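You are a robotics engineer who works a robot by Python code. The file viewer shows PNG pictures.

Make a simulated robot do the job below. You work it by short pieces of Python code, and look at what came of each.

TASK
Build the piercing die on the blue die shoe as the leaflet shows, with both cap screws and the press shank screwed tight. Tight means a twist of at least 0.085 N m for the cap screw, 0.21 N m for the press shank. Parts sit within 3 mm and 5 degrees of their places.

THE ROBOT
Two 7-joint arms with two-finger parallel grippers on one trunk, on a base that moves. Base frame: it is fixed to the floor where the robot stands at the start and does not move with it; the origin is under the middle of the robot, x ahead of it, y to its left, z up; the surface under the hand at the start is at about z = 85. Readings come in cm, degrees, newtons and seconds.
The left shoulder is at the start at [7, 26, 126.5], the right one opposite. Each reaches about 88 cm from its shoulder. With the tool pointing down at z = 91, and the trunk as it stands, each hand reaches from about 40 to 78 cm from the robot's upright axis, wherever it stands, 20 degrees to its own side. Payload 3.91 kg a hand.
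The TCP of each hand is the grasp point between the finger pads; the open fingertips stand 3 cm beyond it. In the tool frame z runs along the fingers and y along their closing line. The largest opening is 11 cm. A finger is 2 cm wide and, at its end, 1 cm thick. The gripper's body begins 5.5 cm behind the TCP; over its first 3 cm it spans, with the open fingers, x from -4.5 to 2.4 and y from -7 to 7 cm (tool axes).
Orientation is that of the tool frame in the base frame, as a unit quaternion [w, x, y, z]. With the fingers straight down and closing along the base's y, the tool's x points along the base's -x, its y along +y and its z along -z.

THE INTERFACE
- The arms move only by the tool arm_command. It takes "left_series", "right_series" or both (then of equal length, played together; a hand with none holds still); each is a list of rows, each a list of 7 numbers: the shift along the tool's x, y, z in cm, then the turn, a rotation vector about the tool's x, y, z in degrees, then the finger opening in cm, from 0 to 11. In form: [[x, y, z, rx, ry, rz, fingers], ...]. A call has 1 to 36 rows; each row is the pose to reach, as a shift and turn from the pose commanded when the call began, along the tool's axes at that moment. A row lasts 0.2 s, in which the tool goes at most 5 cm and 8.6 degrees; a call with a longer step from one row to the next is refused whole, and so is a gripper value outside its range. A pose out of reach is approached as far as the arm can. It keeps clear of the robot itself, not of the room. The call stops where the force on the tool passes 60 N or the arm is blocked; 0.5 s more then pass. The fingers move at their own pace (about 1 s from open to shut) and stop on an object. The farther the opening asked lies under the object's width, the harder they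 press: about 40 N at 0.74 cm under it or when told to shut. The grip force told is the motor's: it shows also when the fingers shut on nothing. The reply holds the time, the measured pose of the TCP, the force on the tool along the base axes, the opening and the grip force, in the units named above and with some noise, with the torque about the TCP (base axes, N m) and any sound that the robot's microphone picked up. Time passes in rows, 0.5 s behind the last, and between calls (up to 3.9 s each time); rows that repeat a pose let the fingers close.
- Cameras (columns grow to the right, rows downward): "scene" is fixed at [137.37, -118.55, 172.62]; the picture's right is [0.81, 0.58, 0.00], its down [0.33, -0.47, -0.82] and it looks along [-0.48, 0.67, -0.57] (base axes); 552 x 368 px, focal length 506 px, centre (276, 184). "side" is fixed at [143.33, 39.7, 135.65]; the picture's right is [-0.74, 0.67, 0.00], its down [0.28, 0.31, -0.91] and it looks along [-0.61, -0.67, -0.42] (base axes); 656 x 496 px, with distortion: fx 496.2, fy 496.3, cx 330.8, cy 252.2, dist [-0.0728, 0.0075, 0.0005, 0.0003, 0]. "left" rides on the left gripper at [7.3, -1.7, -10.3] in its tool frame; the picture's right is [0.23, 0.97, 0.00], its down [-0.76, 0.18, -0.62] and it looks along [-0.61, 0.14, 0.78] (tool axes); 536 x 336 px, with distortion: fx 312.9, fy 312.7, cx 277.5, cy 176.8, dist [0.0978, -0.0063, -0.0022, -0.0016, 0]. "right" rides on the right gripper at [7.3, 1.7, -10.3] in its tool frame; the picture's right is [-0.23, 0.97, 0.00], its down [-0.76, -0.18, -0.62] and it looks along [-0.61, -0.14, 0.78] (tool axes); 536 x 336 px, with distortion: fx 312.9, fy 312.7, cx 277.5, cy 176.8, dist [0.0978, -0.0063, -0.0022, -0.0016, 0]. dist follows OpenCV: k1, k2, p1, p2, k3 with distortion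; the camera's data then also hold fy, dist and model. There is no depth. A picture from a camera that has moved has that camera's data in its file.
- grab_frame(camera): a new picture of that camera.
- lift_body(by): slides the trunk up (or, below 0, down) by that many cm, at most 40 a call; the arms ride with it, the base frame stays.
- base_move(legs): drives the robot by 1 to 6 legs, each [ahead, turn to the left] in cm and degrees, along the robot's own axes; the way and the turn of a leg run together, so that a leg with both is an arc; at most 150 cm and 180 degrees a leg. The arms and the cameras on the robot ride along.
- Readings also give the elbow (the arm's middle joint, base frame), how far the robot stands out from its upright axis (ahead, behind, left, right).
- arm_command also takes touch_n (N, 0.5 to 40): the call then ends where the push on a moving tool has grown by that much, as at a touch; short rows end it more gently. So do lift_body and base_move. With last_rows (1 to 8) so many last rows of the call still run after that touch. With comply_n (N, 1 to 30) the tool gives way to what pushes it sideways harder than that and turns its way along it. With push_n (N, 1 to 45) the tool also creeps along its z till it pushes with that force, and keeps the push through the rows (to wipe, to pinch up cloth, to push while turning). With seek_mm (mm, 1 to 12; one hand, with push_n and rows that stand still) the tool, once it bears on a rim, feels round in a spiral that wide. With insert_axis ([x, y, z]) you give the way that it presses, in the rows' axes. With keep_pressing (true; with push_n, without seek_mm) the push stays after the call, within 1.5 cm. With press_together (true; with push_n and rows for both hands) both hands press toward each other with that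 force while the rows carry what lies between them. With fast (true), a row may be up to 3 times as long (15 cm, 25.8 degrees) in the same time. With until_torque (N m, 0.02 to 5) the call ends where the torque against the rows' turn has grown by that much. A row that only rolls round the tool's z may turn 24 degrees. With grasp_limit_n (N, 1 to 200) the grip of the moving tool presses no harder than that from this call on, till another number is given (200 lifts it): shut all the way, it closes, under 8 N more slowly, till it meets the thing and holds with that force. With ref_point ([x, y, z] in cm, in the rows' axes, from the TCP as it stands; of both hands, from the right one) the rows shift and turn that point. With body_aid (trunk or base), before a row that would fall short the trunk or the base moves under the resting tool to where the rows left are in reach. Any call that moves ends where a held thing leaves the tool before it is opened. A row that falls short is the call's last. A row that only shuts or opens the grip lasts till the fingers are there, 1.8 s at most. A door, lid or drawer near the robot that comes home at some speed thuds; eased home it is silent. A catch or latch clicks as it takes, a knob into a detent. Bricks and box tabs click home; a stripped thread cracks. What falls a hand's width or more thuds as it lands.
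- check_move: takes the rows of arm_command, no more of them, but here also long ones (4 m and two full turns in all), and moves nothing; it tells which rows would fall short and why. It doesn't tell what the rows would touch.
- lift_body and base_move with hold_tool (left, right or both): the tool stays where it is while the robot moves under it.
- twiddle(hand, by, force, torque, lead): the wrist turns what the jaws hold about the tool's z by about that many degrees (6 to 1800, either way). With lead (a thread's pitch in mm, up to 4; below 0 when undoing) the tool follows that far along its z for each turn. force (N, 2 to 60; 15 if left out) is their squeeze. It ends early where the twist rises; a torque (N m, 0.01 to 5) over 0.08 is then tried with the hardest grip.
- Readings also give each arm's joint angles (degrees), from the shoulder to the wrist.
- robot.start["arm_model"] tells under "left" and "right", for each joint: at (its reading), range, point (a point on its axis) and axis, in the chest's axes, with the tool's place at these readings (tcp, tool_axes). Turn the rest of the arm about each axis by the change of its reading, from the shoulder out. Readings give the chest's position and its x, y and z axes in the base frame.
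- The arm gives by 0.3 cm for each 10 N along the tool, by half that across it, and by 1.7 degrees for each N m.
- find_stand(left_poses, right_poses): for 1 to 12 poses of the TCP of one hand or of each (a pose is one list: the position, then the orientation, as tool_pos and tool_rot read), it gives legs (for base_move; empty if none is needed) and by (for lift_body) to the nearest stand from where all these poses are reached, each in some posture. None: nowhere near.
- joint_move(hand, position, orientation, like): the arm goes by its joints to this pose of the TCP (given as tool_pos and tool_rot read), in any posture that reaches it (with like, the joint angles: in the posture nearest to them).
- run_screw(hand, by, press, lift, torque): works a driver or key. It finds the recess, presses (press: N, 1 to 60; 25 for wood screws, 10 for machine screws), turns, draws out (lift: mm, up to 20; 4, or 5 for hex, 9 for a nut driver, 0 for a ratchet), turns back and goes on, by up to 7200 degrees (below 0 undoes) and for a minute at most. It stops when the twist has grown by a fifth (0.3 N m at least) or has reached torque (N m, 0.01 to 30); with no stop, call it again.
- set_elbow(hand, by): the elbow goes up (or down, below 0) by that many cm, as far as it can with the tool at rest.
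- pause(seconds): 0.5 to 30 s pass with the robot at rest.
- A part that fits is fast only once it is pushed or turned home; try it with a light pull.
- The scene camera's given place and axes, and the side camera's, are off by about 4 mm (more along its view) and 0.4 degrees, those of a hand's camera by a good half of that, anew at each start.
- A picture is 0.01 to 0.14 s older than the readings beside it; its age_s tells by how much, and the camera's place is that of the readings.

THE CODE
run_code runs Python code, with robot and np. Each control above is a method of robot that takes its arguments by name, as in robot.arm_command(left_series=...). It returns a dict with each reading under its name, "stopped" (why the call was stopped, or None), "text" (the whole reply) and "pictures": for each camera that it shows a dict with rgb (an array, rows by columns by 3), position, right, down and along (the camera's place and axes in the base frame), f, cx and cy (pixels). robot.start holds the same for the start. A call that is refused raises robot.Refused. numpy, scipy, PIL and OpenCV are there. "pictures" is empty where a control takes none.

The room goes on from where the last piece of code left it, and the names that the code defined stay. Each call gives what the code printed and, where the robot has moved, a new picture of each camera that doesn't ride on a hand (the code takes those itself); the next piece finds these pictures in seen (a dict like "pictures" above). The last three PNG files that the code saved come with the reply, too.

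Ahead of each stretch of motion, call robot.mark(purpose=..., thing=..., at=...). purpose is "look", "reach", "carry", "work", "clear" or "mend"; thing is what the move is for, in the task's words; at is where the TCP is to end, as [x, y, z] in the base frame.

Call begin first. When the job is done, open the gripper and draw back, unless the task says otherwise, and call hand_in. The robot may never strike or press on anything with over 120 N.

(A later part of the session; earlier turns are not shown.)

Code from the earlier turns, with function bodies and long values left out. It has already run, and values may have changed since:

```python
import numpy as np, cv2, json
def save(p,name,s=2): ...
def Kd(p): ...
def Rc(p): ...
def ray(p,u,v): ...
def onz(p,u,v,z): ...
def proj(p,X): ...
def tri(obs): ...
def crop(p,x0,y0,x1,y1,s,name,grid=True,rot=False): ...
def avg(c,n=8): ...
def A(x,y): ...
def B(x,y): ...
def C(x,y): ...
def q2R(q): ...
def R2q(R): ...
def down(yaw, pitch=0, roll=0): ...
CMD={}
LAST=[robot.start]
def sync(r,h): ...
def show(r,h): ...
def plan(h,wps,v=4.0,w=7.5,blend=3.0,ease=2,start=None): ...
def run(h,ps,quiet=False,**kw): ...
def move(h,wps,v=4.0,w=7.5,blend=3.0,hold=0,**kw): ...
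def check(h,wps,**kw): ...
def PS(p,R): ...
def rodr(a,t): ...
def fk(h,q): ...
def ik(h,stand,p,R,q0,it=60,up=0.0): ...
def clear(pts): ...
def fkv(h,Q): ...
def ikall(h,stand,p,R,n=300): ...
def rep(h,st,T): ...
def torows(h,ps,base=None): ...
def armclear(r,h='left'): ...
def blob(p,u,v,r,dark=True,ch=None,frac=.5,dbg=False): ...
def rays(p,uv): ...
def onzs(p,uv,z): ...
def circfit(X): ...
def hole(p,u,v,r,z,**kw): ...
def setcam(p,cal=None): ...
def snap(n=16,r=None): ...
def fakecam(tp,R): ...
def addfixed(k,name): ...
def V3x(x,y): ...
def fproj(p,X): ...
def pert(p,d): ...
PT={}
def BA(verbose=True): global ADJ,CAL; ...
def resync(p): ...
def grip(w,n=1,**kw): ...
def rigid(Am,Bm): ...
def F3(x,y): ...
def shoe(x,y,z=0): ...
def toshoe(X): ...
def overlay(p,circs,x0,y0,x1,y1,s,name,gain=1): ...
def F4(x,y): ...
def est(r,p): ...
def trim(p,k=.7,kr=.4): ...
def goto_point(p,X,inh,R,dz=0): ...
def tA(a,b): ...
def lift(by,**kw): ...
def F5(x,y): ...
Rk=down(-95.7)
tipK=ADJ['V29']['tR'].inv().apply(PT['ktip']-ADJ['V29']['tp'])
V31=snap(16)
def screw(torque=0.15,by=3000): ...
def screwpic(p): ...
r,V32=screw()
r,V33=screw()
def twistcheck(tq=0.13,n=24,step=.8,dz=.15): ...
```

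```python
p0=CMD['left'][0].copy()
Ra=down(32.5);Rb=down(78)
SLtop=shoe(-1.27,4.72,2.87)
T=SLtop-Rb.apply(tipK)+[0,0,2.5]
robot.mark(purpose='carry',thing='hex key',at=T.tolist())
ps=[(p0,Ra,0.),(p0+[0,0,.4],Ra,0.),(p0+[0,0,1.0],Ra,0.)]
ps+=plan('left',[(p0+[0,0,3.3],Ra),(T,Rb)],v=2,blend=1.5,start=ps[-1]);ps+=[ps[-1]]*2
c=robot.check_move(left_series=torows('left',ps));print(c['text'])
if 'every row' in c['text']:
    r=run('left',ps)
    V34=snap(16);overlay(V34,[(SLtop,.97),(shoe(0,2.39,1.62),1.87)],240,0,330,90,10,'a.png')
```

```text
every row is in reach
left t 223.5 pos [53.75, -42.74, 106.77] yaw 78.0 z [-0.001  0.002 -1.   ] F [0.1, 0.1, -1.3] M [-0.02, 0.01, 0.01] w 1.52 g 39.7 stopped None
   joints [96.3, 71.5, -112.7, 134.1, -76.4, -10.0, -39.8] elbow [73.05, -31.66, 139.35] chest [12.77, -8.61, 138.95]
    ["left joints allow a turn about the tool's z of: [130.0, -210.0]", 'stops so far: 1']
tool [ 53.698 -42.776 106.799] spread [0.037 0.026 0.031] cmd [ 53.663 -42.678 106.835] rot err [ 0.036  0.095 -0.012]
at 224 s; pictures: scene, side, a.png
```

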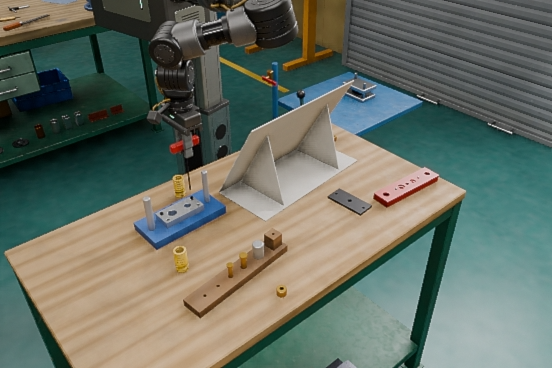

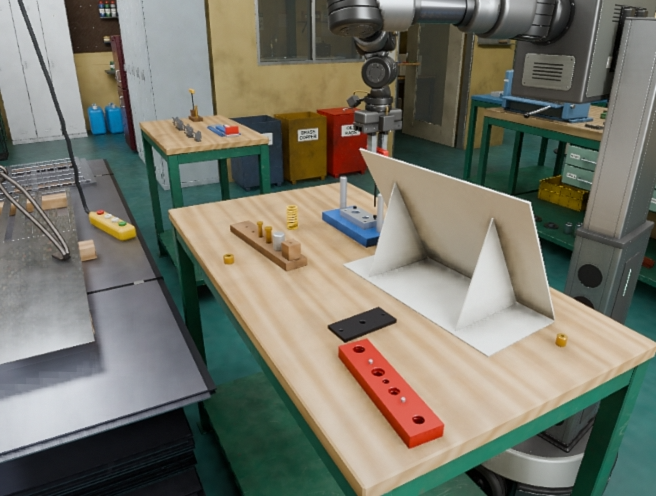

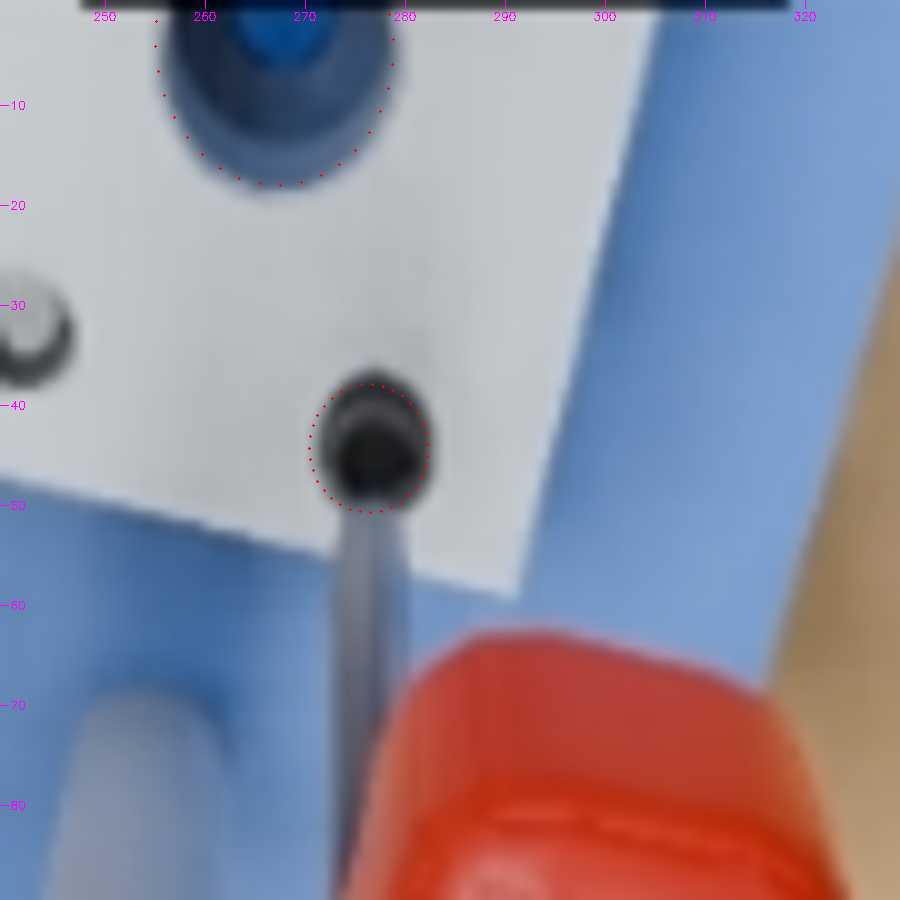

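```python
X=onz(V34,277.1,45.2,90.07);print(X,toshoe(X))
trim(V34,1.,.8)
T=X-Rb.apply(tipK)+[0,0,.5]
robot.mark(purpose='carry',thing='hex key',at=T.tolist())
r=move('left',[(T,Rb)],v=.6,hold=1)
robot.mark(purpose='work',thing='cap screw',at=(T-[0,0,1.3]).tolist())
r,V35=screw();screwpic(V35)
```

```text
[ 53.592 -42.615  90.07 ] [[-1.339  4.764  2.87 ]]
left t 225.2 pos [53.54, -42.51, 104.86] yaw 77.8 z [ 0.004 -0.005 -1.   ] F [-0.4, -0.2, -1.3] M [-0.02, -0.01, 0.0] w 1.52 g 39.9 stopped None
   joints [92.8, 70.8, -113.6, 133.2, -73.9, -13.8, -40.6] elbow [73.07, -32.12, 138.35] chest [12.78, -8.6, 138.95]
    ["left joints allow a turn about the tool's z of: [130.0, -210.0]", 'stops so far: 1']
left t 282.4 pos [53.56, -42.5, 104.72] yaw -13.0 z [ 0.008  0.003 -1.   ] F [-0.2, 0.3, 0.0] M [0.02, 0.04, -0.01] w 1.52 g 40.3 stopped None
   joints [85.6, 71.2, -103.4, 133.1, -78.4, -13.0, -131.0] elbow [73.23, -31.49, 136.44] chest [12.91, -8.6, 138.51]
['stops so far: 1', 'turned: 383.0']
tool [ 53.572 -42.573 104.657] spread [0.011 0.053 0.05 ] cmd [ 53.56 -42.5  104.72] rot err [0.014 0.055 0.004]
tip [[-1.27   4.882  3.192]]
at 282 s; pictures: scene, side, a.png, b.png
```

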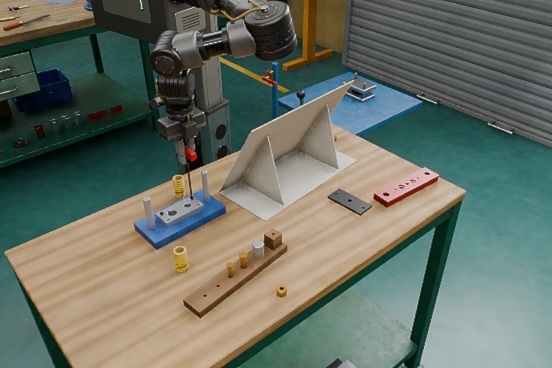

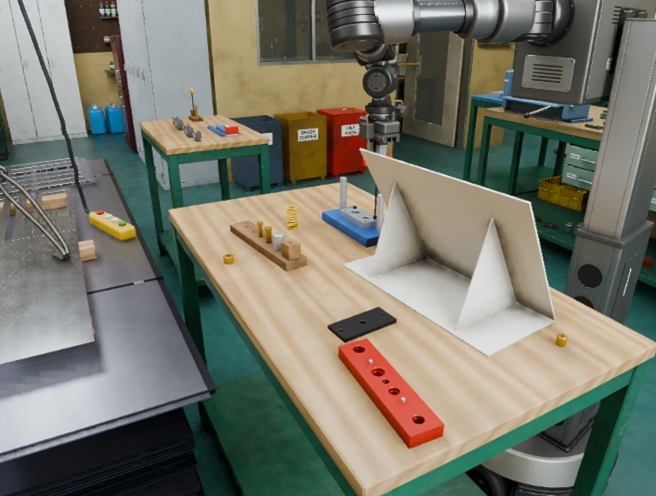

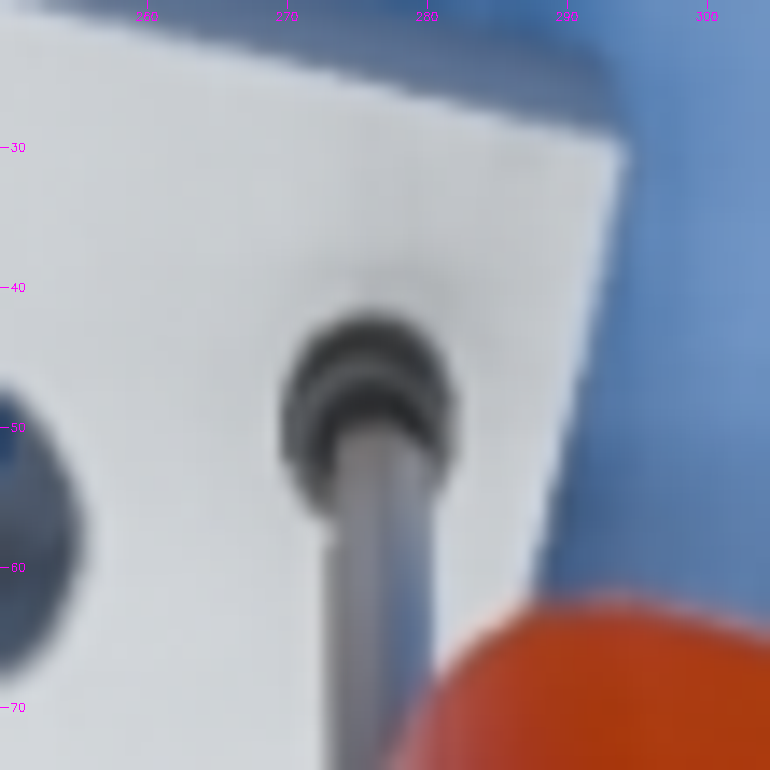

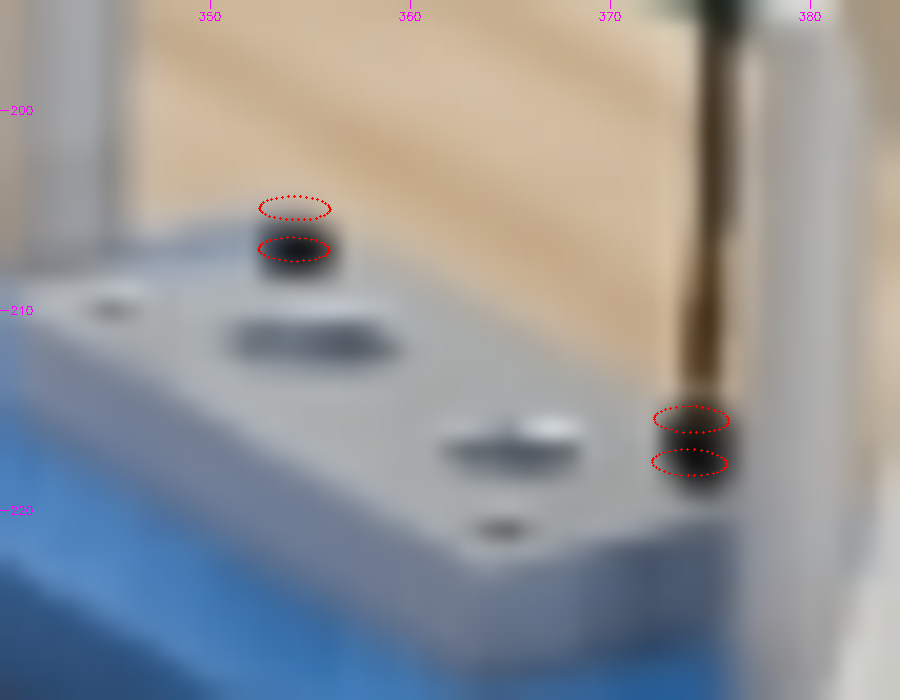

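```python
robot.mark(purpose='work',thing='cap screw',at=(V35['tp']-[0,0,1.0]).tolist())
r,V36=screw();screwpic(V36)
```

```text
left t 332.2 pos [53.44, -42.64, 104.46] yaw -13.9 z [ 0.006  0.003 -1.   ] F [0.2, 0.2, 0.5] M [0.0, -0.02, -0.03] w 1.52 g 39.9 stopped None
   joints [81.2, 71.4, -98.0, 133.0, -80.2, -13.3, -131.9] elbow [73.6, -31.56, 135.54] chest [12.9, -8.67, 138.37]
['stops so far: 1', 'turned: 795.0']
tool [ 53.501 -42.681 104.398] spread [0.045 0.03  0.045] cmd [ 53.44 -42.64 104.46] rot err [-0.11  -0.065  0.034]
tip [[-1.309  4.735  2.934]]
at 332 s; pictures: scene, side, a.png, b.png
```

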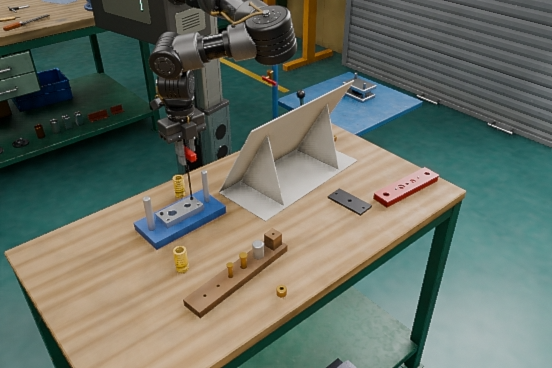

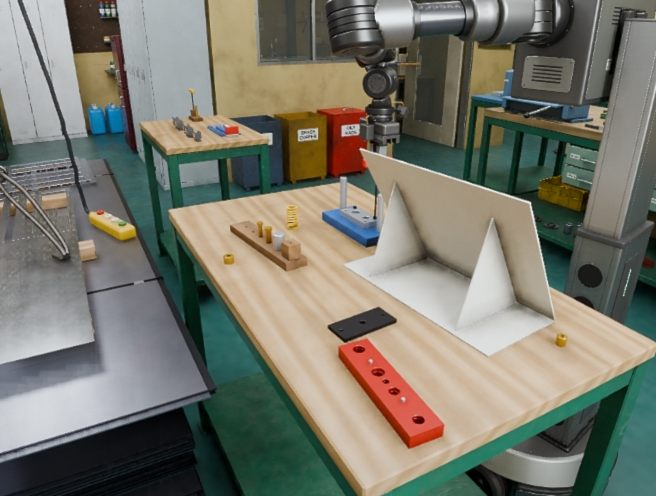

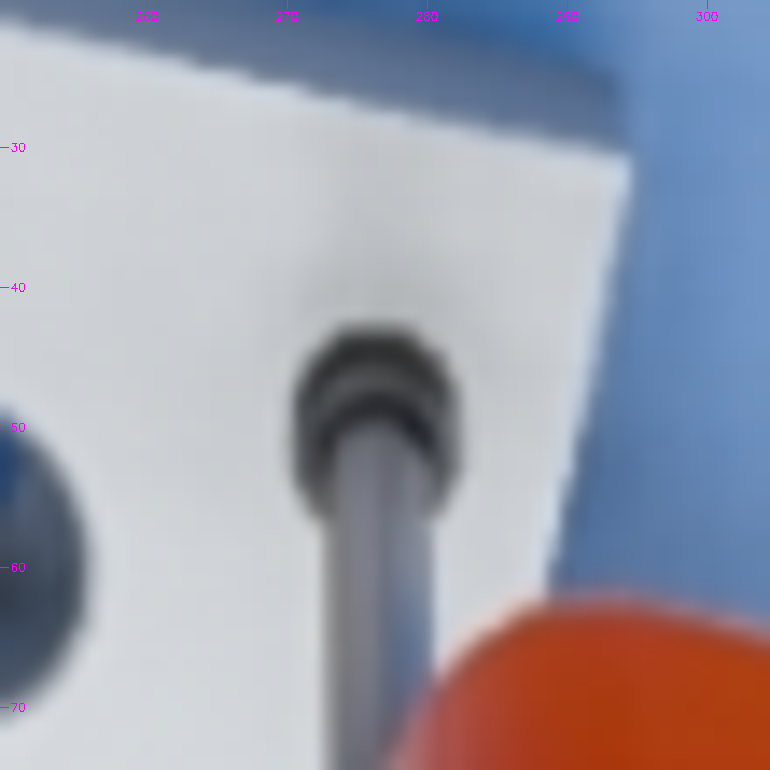

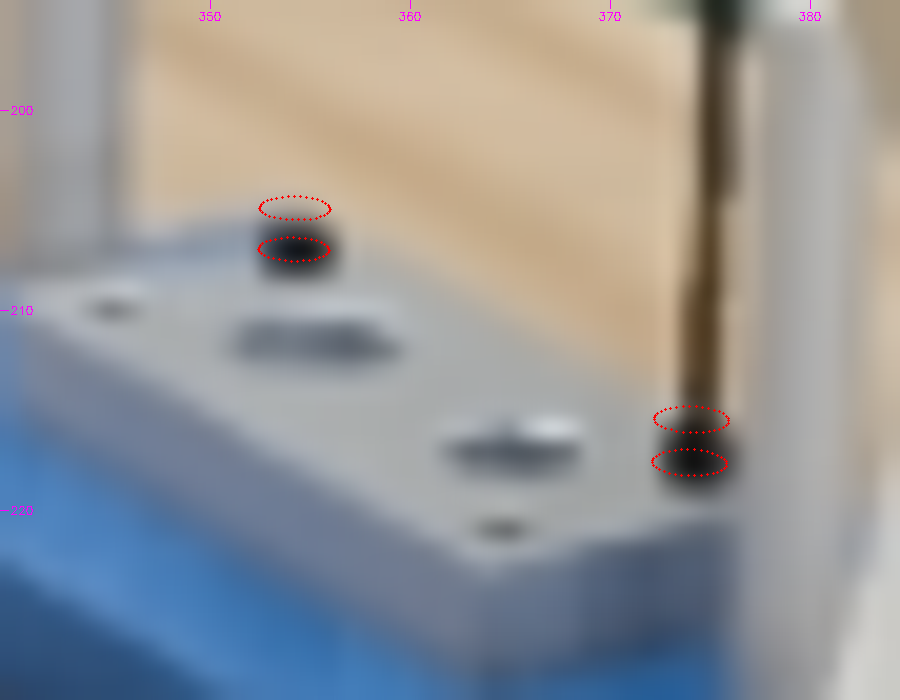

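```python
robot.mark(purpose='work',thing='cap screw',at=(V36['tp']-[0,0,.8]).tolist())
r,V37=screw();screwpic(V37)
```

```text
left t 365.5 pos [53.58, -42.72, 103.67] yaw 40.3 z [ 0.005  0.004 -1.   ] F [0.3, -0.7, 0.9] M [0.07, 0.04, -0.02] w 1.52 g 40.1 stopped the twist has grown
   joints [82.5, 71.2, -101.7, 131.8, -77.6, -14.2, -79.2] elbow [73.09, -31.64, 136.11] chest [12.83, -8.59, 138.54]
['stops so far: 1', 'turned: 484.0', 'stopped: the twist has grown']
tool [ 53.578 -42.68  103.633] spread [0.038 0.029 0.095] cmd [ 53.58 -42.72 103.67] rot err [-0.024  0.05  -0.055]
tip [[-1.302  4.768  2.168]]
at 366 s; pictures: scene, side, a.png, b.png
```

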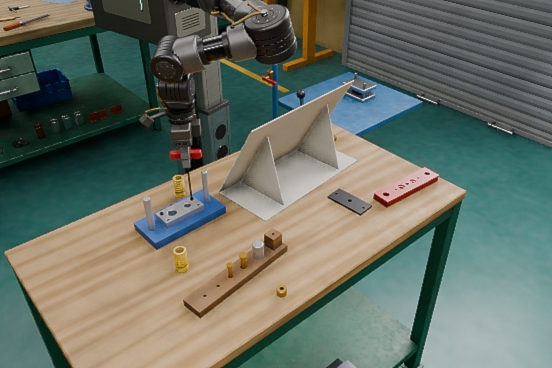

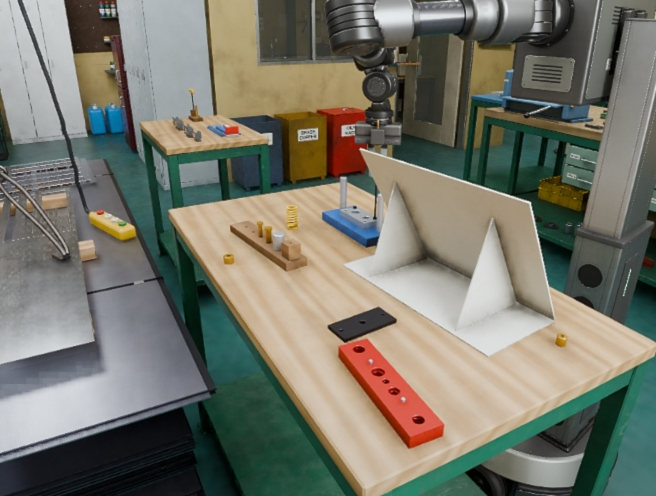

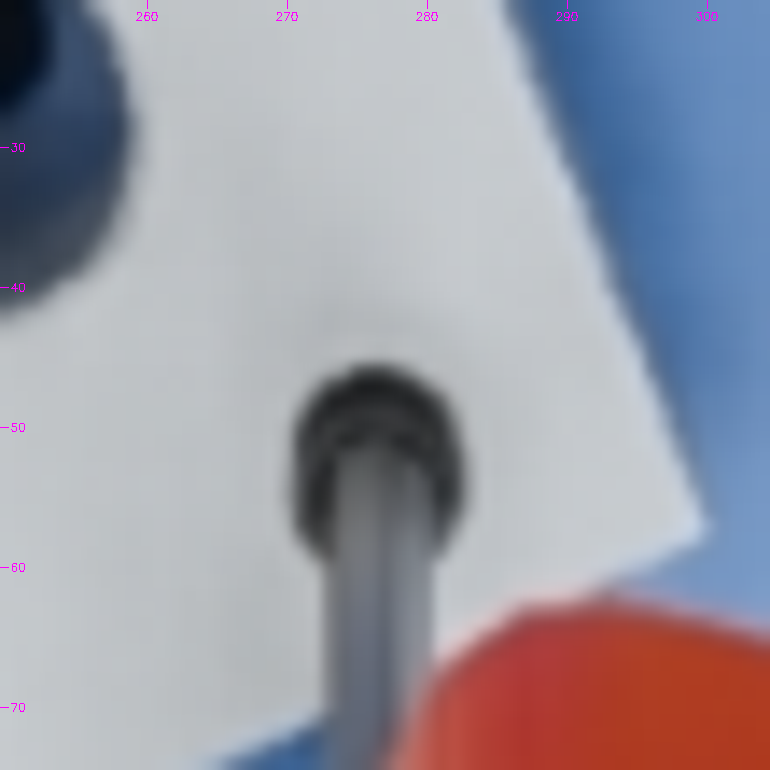

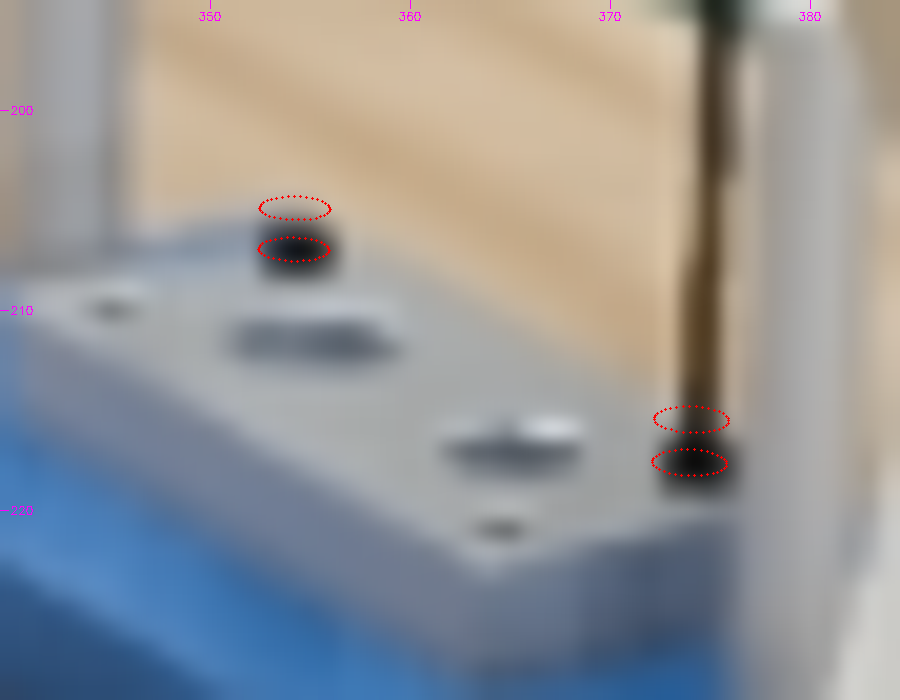

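```python
robot.mark(purpose='work',thing='cap screw',at=V37['tp'].tolist())
r=twistcheck()
if r['stopped']:
    p0=CMD['left'][0].copy();M=CMD['left'][1].as_matrix();y0=np.degrees(np.arctan2(-M[0,1],M[1,1]))
    Ra=down(y0+3.5);KB=PT['keyblk'].copy()
    T=KB-Rk.apply(tipK)+[0,0,2.0]
    robot.mark(purpose='carry',thing='hex key',at=T.tolist())
    ps=[(p0,Ra,0.),(p0+[0,0,.4],Ra,0.),(p0+[0,0,1.0],Ra,0.)]
    ps+=plan('left',[(p0+[0,0,3.0],Ra),([60,-47,106.6],down(110)),([72,-49,106.6],down(190)),(T,Rk)],v=2.5,w=8.3,blend=1.5,start=ps[-1],ease=2);print(len(ps))
    c=robot.check_move(left_series=torows('left',ps[:36]));print(c['text'])
```

```text
left t 368.8 pos [53.56, -42.69, 103.67] yaw 30.5 z [ 0.006  0.002 -1.   ] F [0.3, 0.1, 0.6] M [0.02, -0.01, 0.1] w 1.52 g 40.3 stopped stopped in row 14 (left hand): the torque grew by the amount asked; the commanded pose is now the measured one
   joints [84.6, 70.8, -105.3, 131.7, -76.0, -14.8, -89.0] elbow [73.1, -31.98, 136.4] chest [12.9, -8.41, 138.76]
rolled [0.139 0.039 9.857]
["left joints allow a turn about the tool's z of: [80.0, -260.0]", 'stops so far: 1', 'stopped in row 14 (left hand): the torque grew by the amount asked; the commanded pose is now the measured one']
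34
every row is in reach
at 369 s; pictures: scene, side
```

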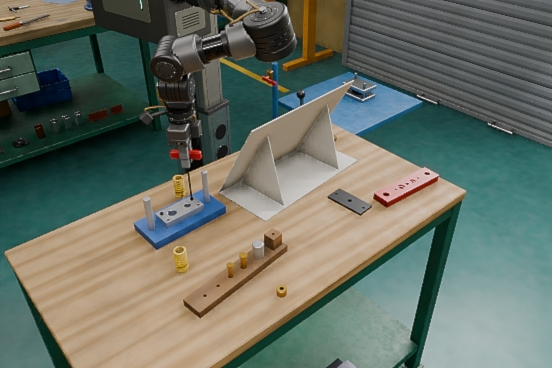

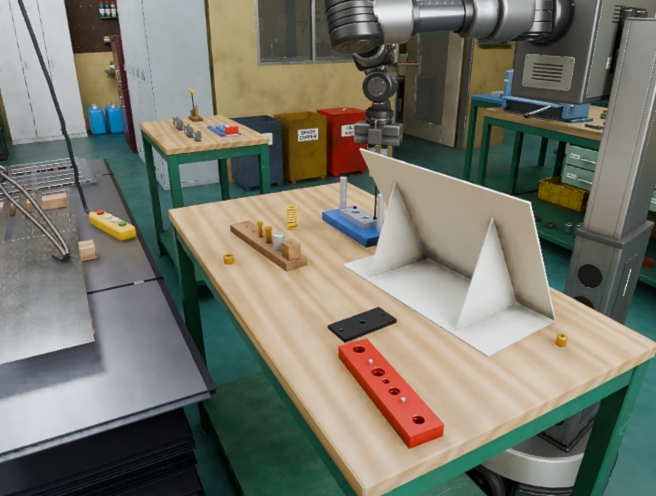

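```python
r=run('left',ps+[ps[-1]]*2);print(armclear(r))
V38=snap(16);overlay(V38,[(KB,.62)],245,15,310,80,14,'a.png')
```

```text
left t 376.1 pos [81.13, -42.46, 106.63] yaw -96.0 z [ 0.004 -0.002 -1.   ] F [0.3, -0.3, -1.0] M [0.02, 0.03, 0.01] w 1.52 g 39.7 stopped None
   joints [88.3, 90.0, -100.1, 85.5, -78.2, 0.7, 80.8] elbow [76.4, -19.86, 138.23] chest [12.89, -8.4, 138.77]
    ["left joints allow a turn about the tool's z of: [250.0, -90.0]", 'stops so far: 1']
20.808393168190506
tool [ 81.157 -42.412 106.642] spread [0.022 0.093 0.033] cmd [ 81.236 -42.546 106.74 ] rot err [-0.079 -0.235 -0.295]
at 376 s; pictures: scene, side, a.png
```

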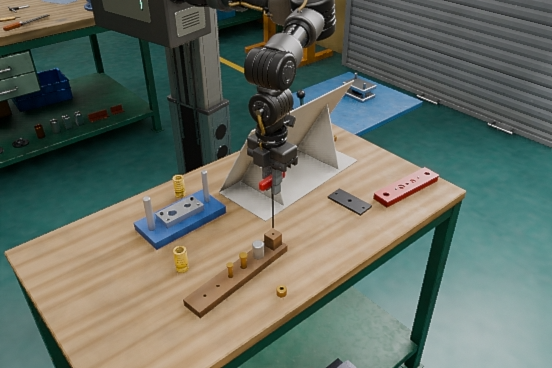

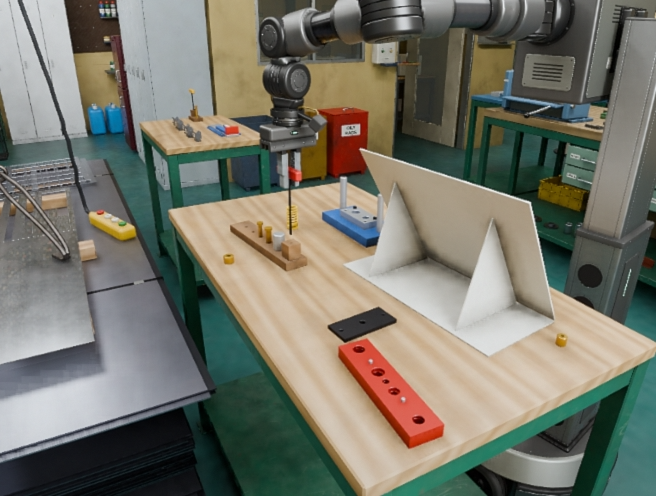

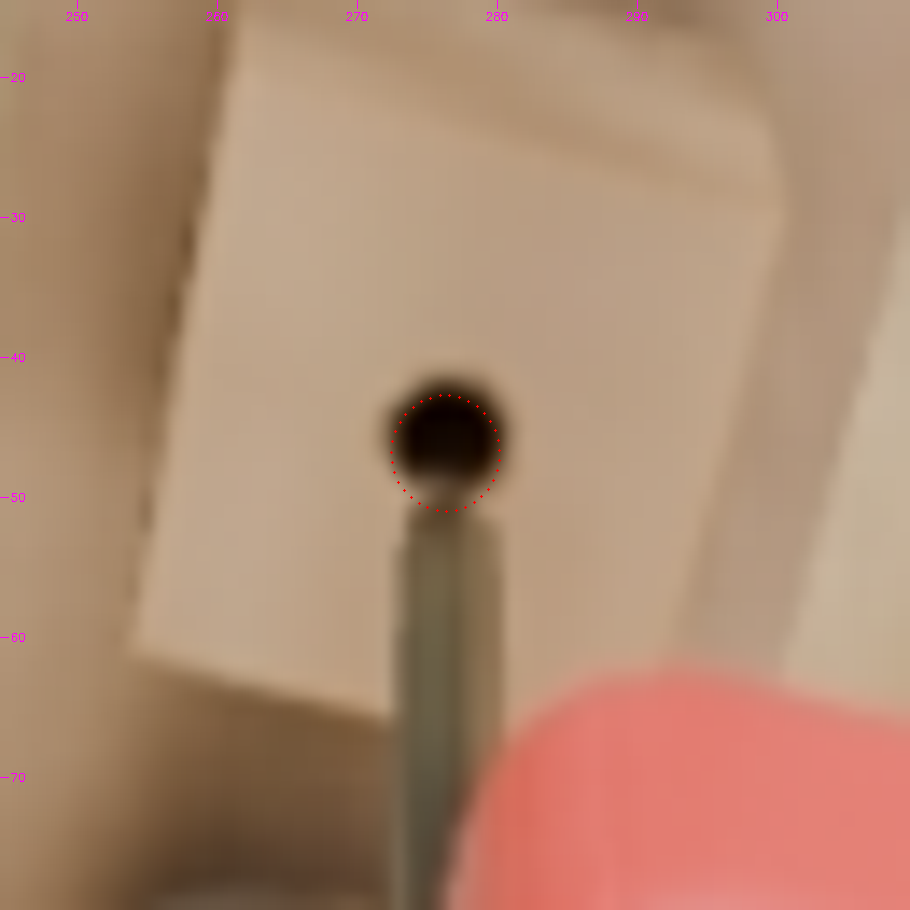

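```python
X=onz(V38,276.4,45.8,90.475);print(X)
trim(V38,1.,.9)
T=X-Rk.apply(tipK)
robot.mark(purpose='carry',thing='hex key',at=[T[0],T[1],101.2])
r=move('left',[(T+[0,0,.8],Rk),([T[0],T[1],101.1],Rk)],v=.35,blend=.2,touch_n=4)
V39=snap(8);overlay(V39,[(X,.62)],240,30,330,120,8,'a.png')
```

```text
[ 81.243 -42.466  90.475]
left t 380.1 pos [81.34, -42.47, 101.19] yaw -95.5 z [-0.004 -0.001 -1.   ] F [-1.5, 0.2, 0.1] M [-0.02, 0.07, 0.01] w 1.52 g 39.8 stopped None
   joints [80.6, 87.3, -104.7, 82.0, -66.0, 3.2, 81.1] elbow [76.21, -21.64, 137.27] chest [12.87, -8.39, 138.77]
    ["left joints allow a turn about the tool's z of: [250.0, -90.0]", 'stops so far: 1']
tool [ 81.368 -42.444 101.157] spread [0.021 0.121 0.06 ] cmd [ 81.231 -42.462 101.1  ] rot err [-0.096  0.3    0.222]
at 380 s; pictures: scene, side, a.png
```

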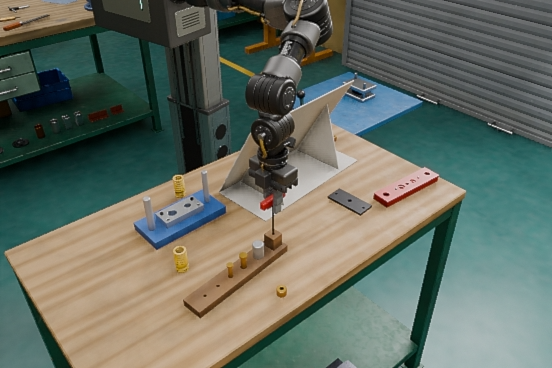

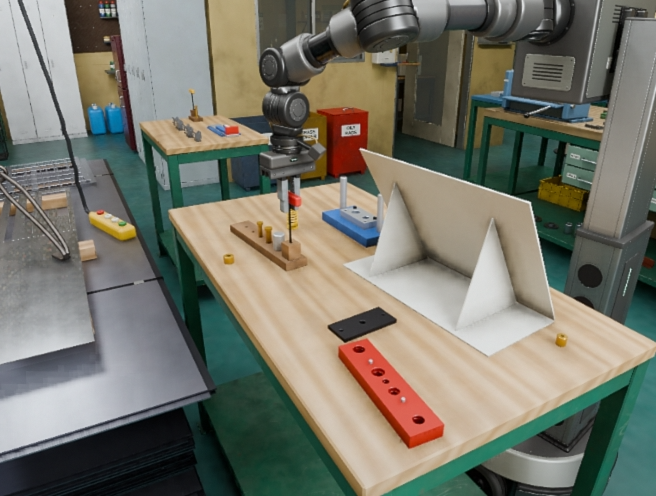

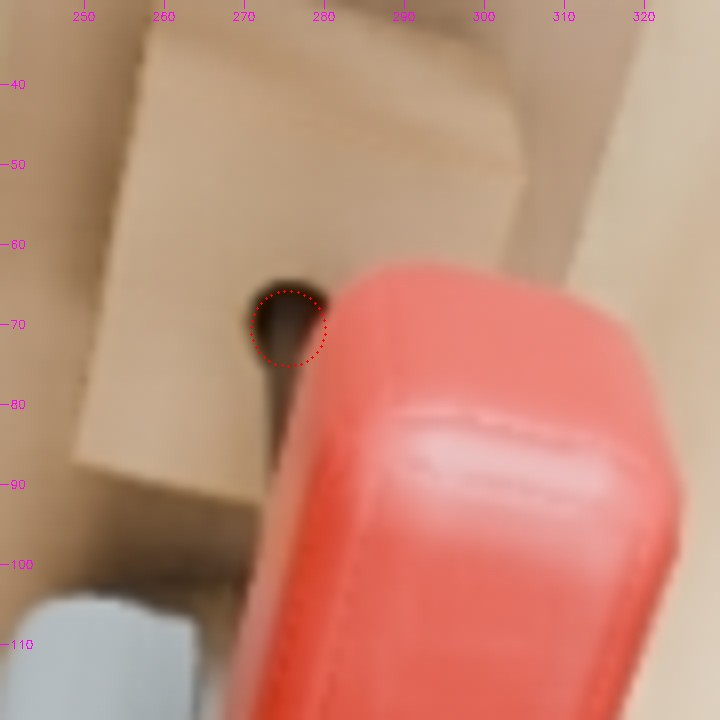

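```python
trim(V39,.5,.6)
p0=CMD['left'][0].copy()
B1=PT['b1'].copy();print(B1)
st=(12.85,-8.5,-91.2,127.)
for th_ in [14,18,22]:
  for cz in [125,128,131]:
    R_=down(145,-th_);tp=B1-[0,0,.6]-R_.apply([0,0,2.98])
    Q,pts=ikall('left',(12.85,-8.5,-91.2,cz),tp,R_,400);m=(Q[:,2]<-90)&(Q[:,1]<100)
    o=np.argsort(Q[m][:,2]);
    if m.sum(): print(th_,cz,[ (Q[m][i].round().astype(int).tolist(),round(clear(pts[m][i]),1),round(np.linalg.norm(pts[m][i][4]-[81,-44,102]),1)) for i in o[[0,len(o)//2,-1]]])
robot.mark(purpose='clear',thing='hex key',at=(p0+[0,0,5.5]).tolist())
r=grip(5.,quiet=True)
```

```text
[ 91.369 -53.186  86.67 ]
14 125 [([102, 70, -145, 58, -44, 14, -37], np.float64(13.5), np.float64(13.6)), ([102, 70, -145, 58, -44, 14, -37], np.float64(13.5), np.float64(13.6)), ([74, 74, -93, 51, -62, 0, -55], np.float64(9.9), np.float64(14.6))]
14 128 [([96, 68, -145, 56, -38, 16, -33], np.float64(14.3), np.float64(13.4)), ([95, 69, -143, 55, -39, 15, -34], np.float64(14.2), np.float64(13.5)), ([69, 72, -92, 48, -57, 2, -55], np.float64(11.4), np.float64(14.5))]
14 131 [([88, 66, -145, 52, -32, 18, -29], np.float64(14.8), np.float64(13.2)), ([80, 68, -126, 50, -41, 14, -39], np.float64(14.0), np.float64(13.7)), ([65, 69, -93, 44, -53, 4, -54], np.float64(12.3), np.float64(14.4))]
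18 125 [([105, 73, -145, 64, -43, 6, -36], np.float64(13.4), np.float64(12.9)), ([105, 73, -145, 64, -43, 6, -36], np.float64(13.4), np.float64(12.9)), ([76, 77, -98, 60, -56, -4, -49], np.float64(10.5), np.float64(13.4))]
18 128 [([98, 71, -145, 61, -37, 8, -33], np.float64(14.1), np.float64(12.7)), ([96, 72, -141, 61, -38, 7, -34], np.float64(14.0), np.float64(12.8)), ([67, 75, -92, 56, -53, -3, -50], np.float64(11.8), np.float64(13.4))]
18 131 [([90, 68, -145, 58, -30, 10, -29], np.float64(14.7), np.float64(12.6)), ([90, 69, -144, 58, -31, 10, -30], np.float64(14.7), np.float64(12.6)), ([63, 73, -93, 53, -49, -1, -50], np.float64(12.7), np.float64(13.3))]
22 125 [([106, 75, -145, 69, -41, -1, -35], np.float64(13.2), np.float64(12.1)), ([106, 75, -145, 69, -41, -1, -35], np.float64(13.2), np.float64(12.1)), ([71, 80, -92, 65, -53, -10, -48], np.float64(10.3), np.float64(12.4))]
22 128 [([99, 73, -145, 66, -35, 1, -32], np.float64(13.8), np.float64(12.0)), ([92, 75, -131, 65, -40, -2, -37], np.float64(13.4), np.float64(12.1)), ([65, 78, -90, 63, -49, -9, -47], np.float64(12.0), np.float64(12.3))]
22 131 [([92, 70, -145, 63, -29, 3, -29], np.float64(14.3), np.float64(11.9)), ([92, 70, -145, 63, -29, 3, -29], np.float64(14.3), np.float64(11.9)), ([61, 75, -91, 59, -44, -7, -47], np.float64(12.6), np.float64(12.3))]
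    ["left joints allow a turn about the tool's z of: [250.0, -90.0]", 'stops so far: 1']
at 381 s; pictures: scene, side
```

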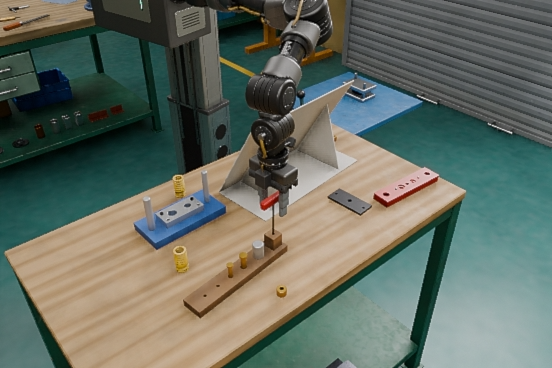

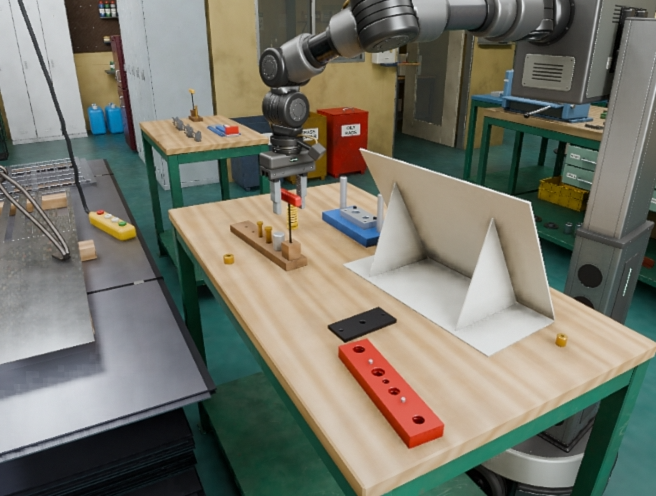

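```python
Rb1=down(145,-12)
tipc=np.array([0,0,2.98])
Gb=B1-[0,0,.65]-Rb1.apply(tipc);print(Gb)
wps=[(p0+[0,0,5.5],Rk),([86,-48,106.6],down(205,-5)),([Gb[0],Gb[1],104],Rb1,5.)]
c=check('left',wps,v=2.5,w=8,blend=1)
if 'every row' in c['text']:
    robot.mark(purpose='reach',thing='large die button',at=[Gb[0],Gb[1],94])
    r=move('left',wps,v=2.5,w=8,blend=1);print(armclear(r))
    S=avg('side',2);crop(S,200,0,520,320,3,'a.png')
```

```text
[ 90.862 -52.83   88.935]
every row is in reach
left t 385.4 pos [90.8, -53.02, 103.91] yaw 145.1 z [ 0.168 -0.115 -0.979] F [-0.2, 0.4, -0.3] M [0.0, -0.01, 0.01] w 5.01 g 0.0 stopped None
   joints [87.5, 72.1, -112.4, 49.2, -60.6, 8.2, -51.8] elbow [73.74, -31.04, 136.81] chest [12.87, -8.43, 138.68]
    ["left joints allow a turn about the tool's z of: [130.0, -240.0]", 'stops so far: 1']
24.832826435489388
at 385 s; pictures: scene, side, a.png
```

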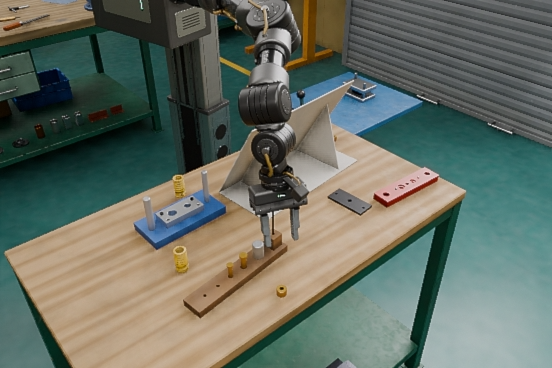

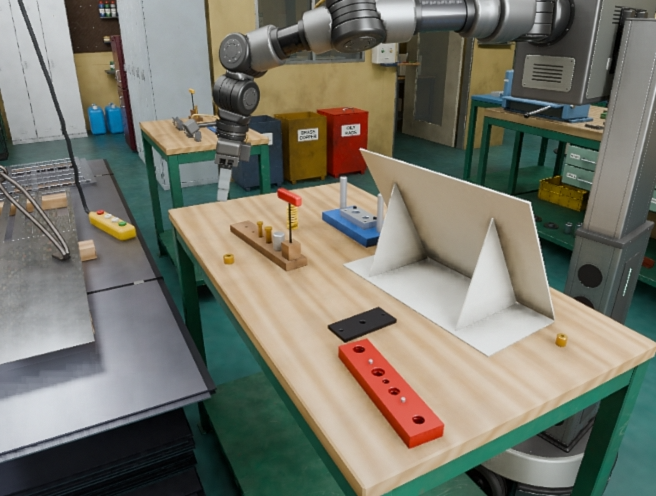

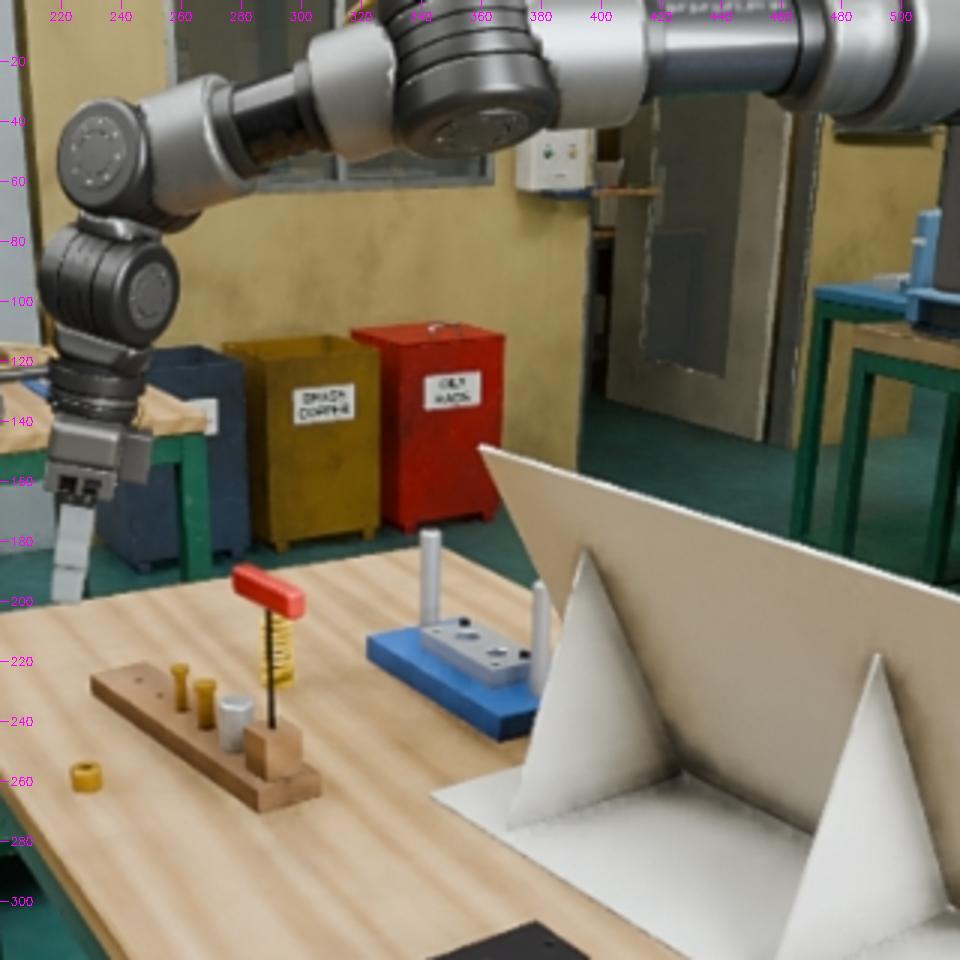

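```python
r=lift(-9.5,touch_n=10);print(armclear(r))
V40=snap(16);overlay(V40,[(B1,2.35)],220,20,340,170,7,'a.png')
```

```text
left t 392.1 pos [90.78, -52.95, 94.68] yaw 145.3 z [ 0.168 -0.115 -0.979] F [-0.3, -0.8, -0.4] M [0.01, 0.01, 0.01] w 5.01 g 0.0 stopped None
   joints [87.4, 71.8, -113.6, 49.2, -59.5, 8.8, -51.0] elbow [73.39, -31.46, 127.65] chest [12.69, -8.48, 129.71]
16.22142582817628
tool [ 90.786 -52.978  94.661] spread [0.057 0.02  0.106] cmd [ 90.862 -52.83   94.5  ] rot err [0.097 0.192 0.196]
at 392 s; pictures: scene, side, a.png
```

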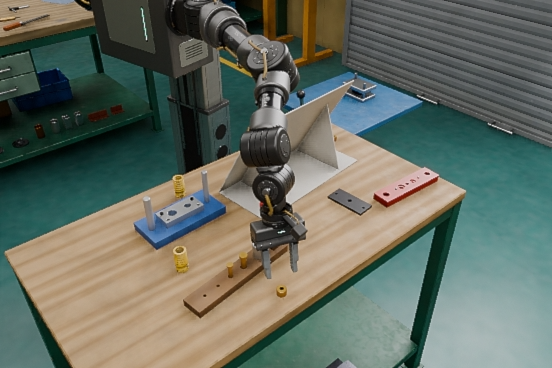

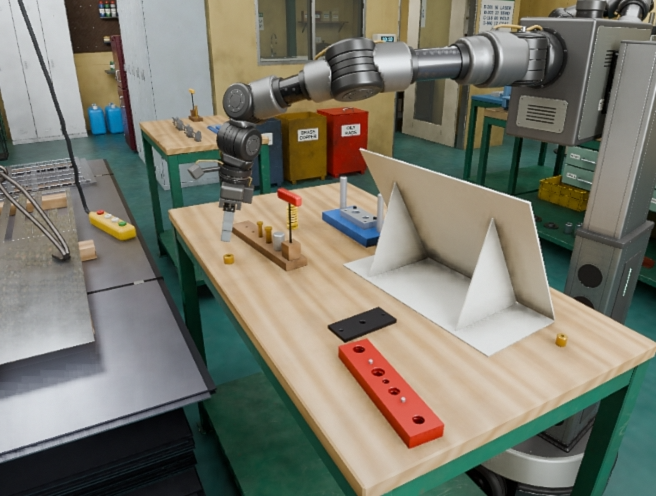

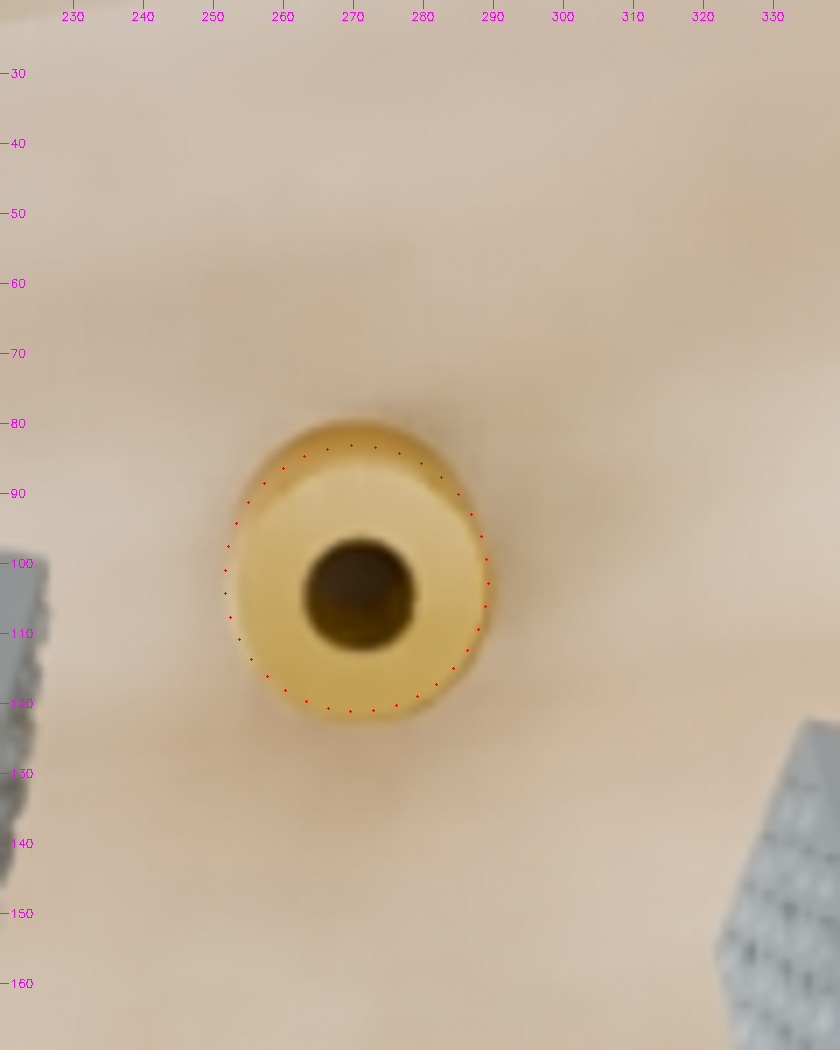

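```python
px,X,d,sd=hole(V40,270.9,104.5,8,86.65);print(px,X,d,sd)
B1m=X.copy();trim(V40,1.,.7)
Gb=B1m-[0,0,.68]-Rb1.apply(tipc)
robot.mark(purpose='reach',thing='large die button',at=Gb.tolist())
r=move('left',[(Gb+[0,0,3],Rb1),(Gb,Rb1)],v=.9,blend=.5,hold=1);print(armclear(r))
V41=snap(12);overlay(V41,[(B1m,2.38)],200,60,360,190,6,'a.png')
px,X,d,sd=hole(V41,*proj(V41,B1m)[0],10.5,86.65);print(px,X,d,sd,'in tool',V41['tR'].inv().apply(X-V41['tp']))
```

```text
[270.987 104.719] [ 91.241 -53.164  86.65 ] 0.9881964869827888 0.005995691581504541
left t 394.3 pos [90.77, -52.88, 88.75] yaw 145.3 z [ 0.168 -0.115 -0.979] F [-0.3, -0.1, 0.3] M [-0.03, 0.02, -0.03] w 5.01 g 0.2 stopped None
   joints [76.0, 68.0, -112.9, 43.8, -50.3, 13.4, -48.1] elbow [72.21, -32.84, 124.55] chest [12.69, -8.48, 129.71]
    ["left joints allow a turn about the tool's z of: [140.0, -250.0]", 'stops so far: 1']
12.68579793509433
tool [ 90.839 -52.837  88.802] spread [0.075 0.05  0.089] cmd [ 90.733 -52.809  88.885] rot err [0.102 0.195 0.241]
[277.871 135.625] [ 91.294 -53.144  86.65 ] 0.9897656776297261 0.005549450627241181 in tool [ 0.098 -0.008  2.219]
at 394 s; pictures: scene, side, a.png
```

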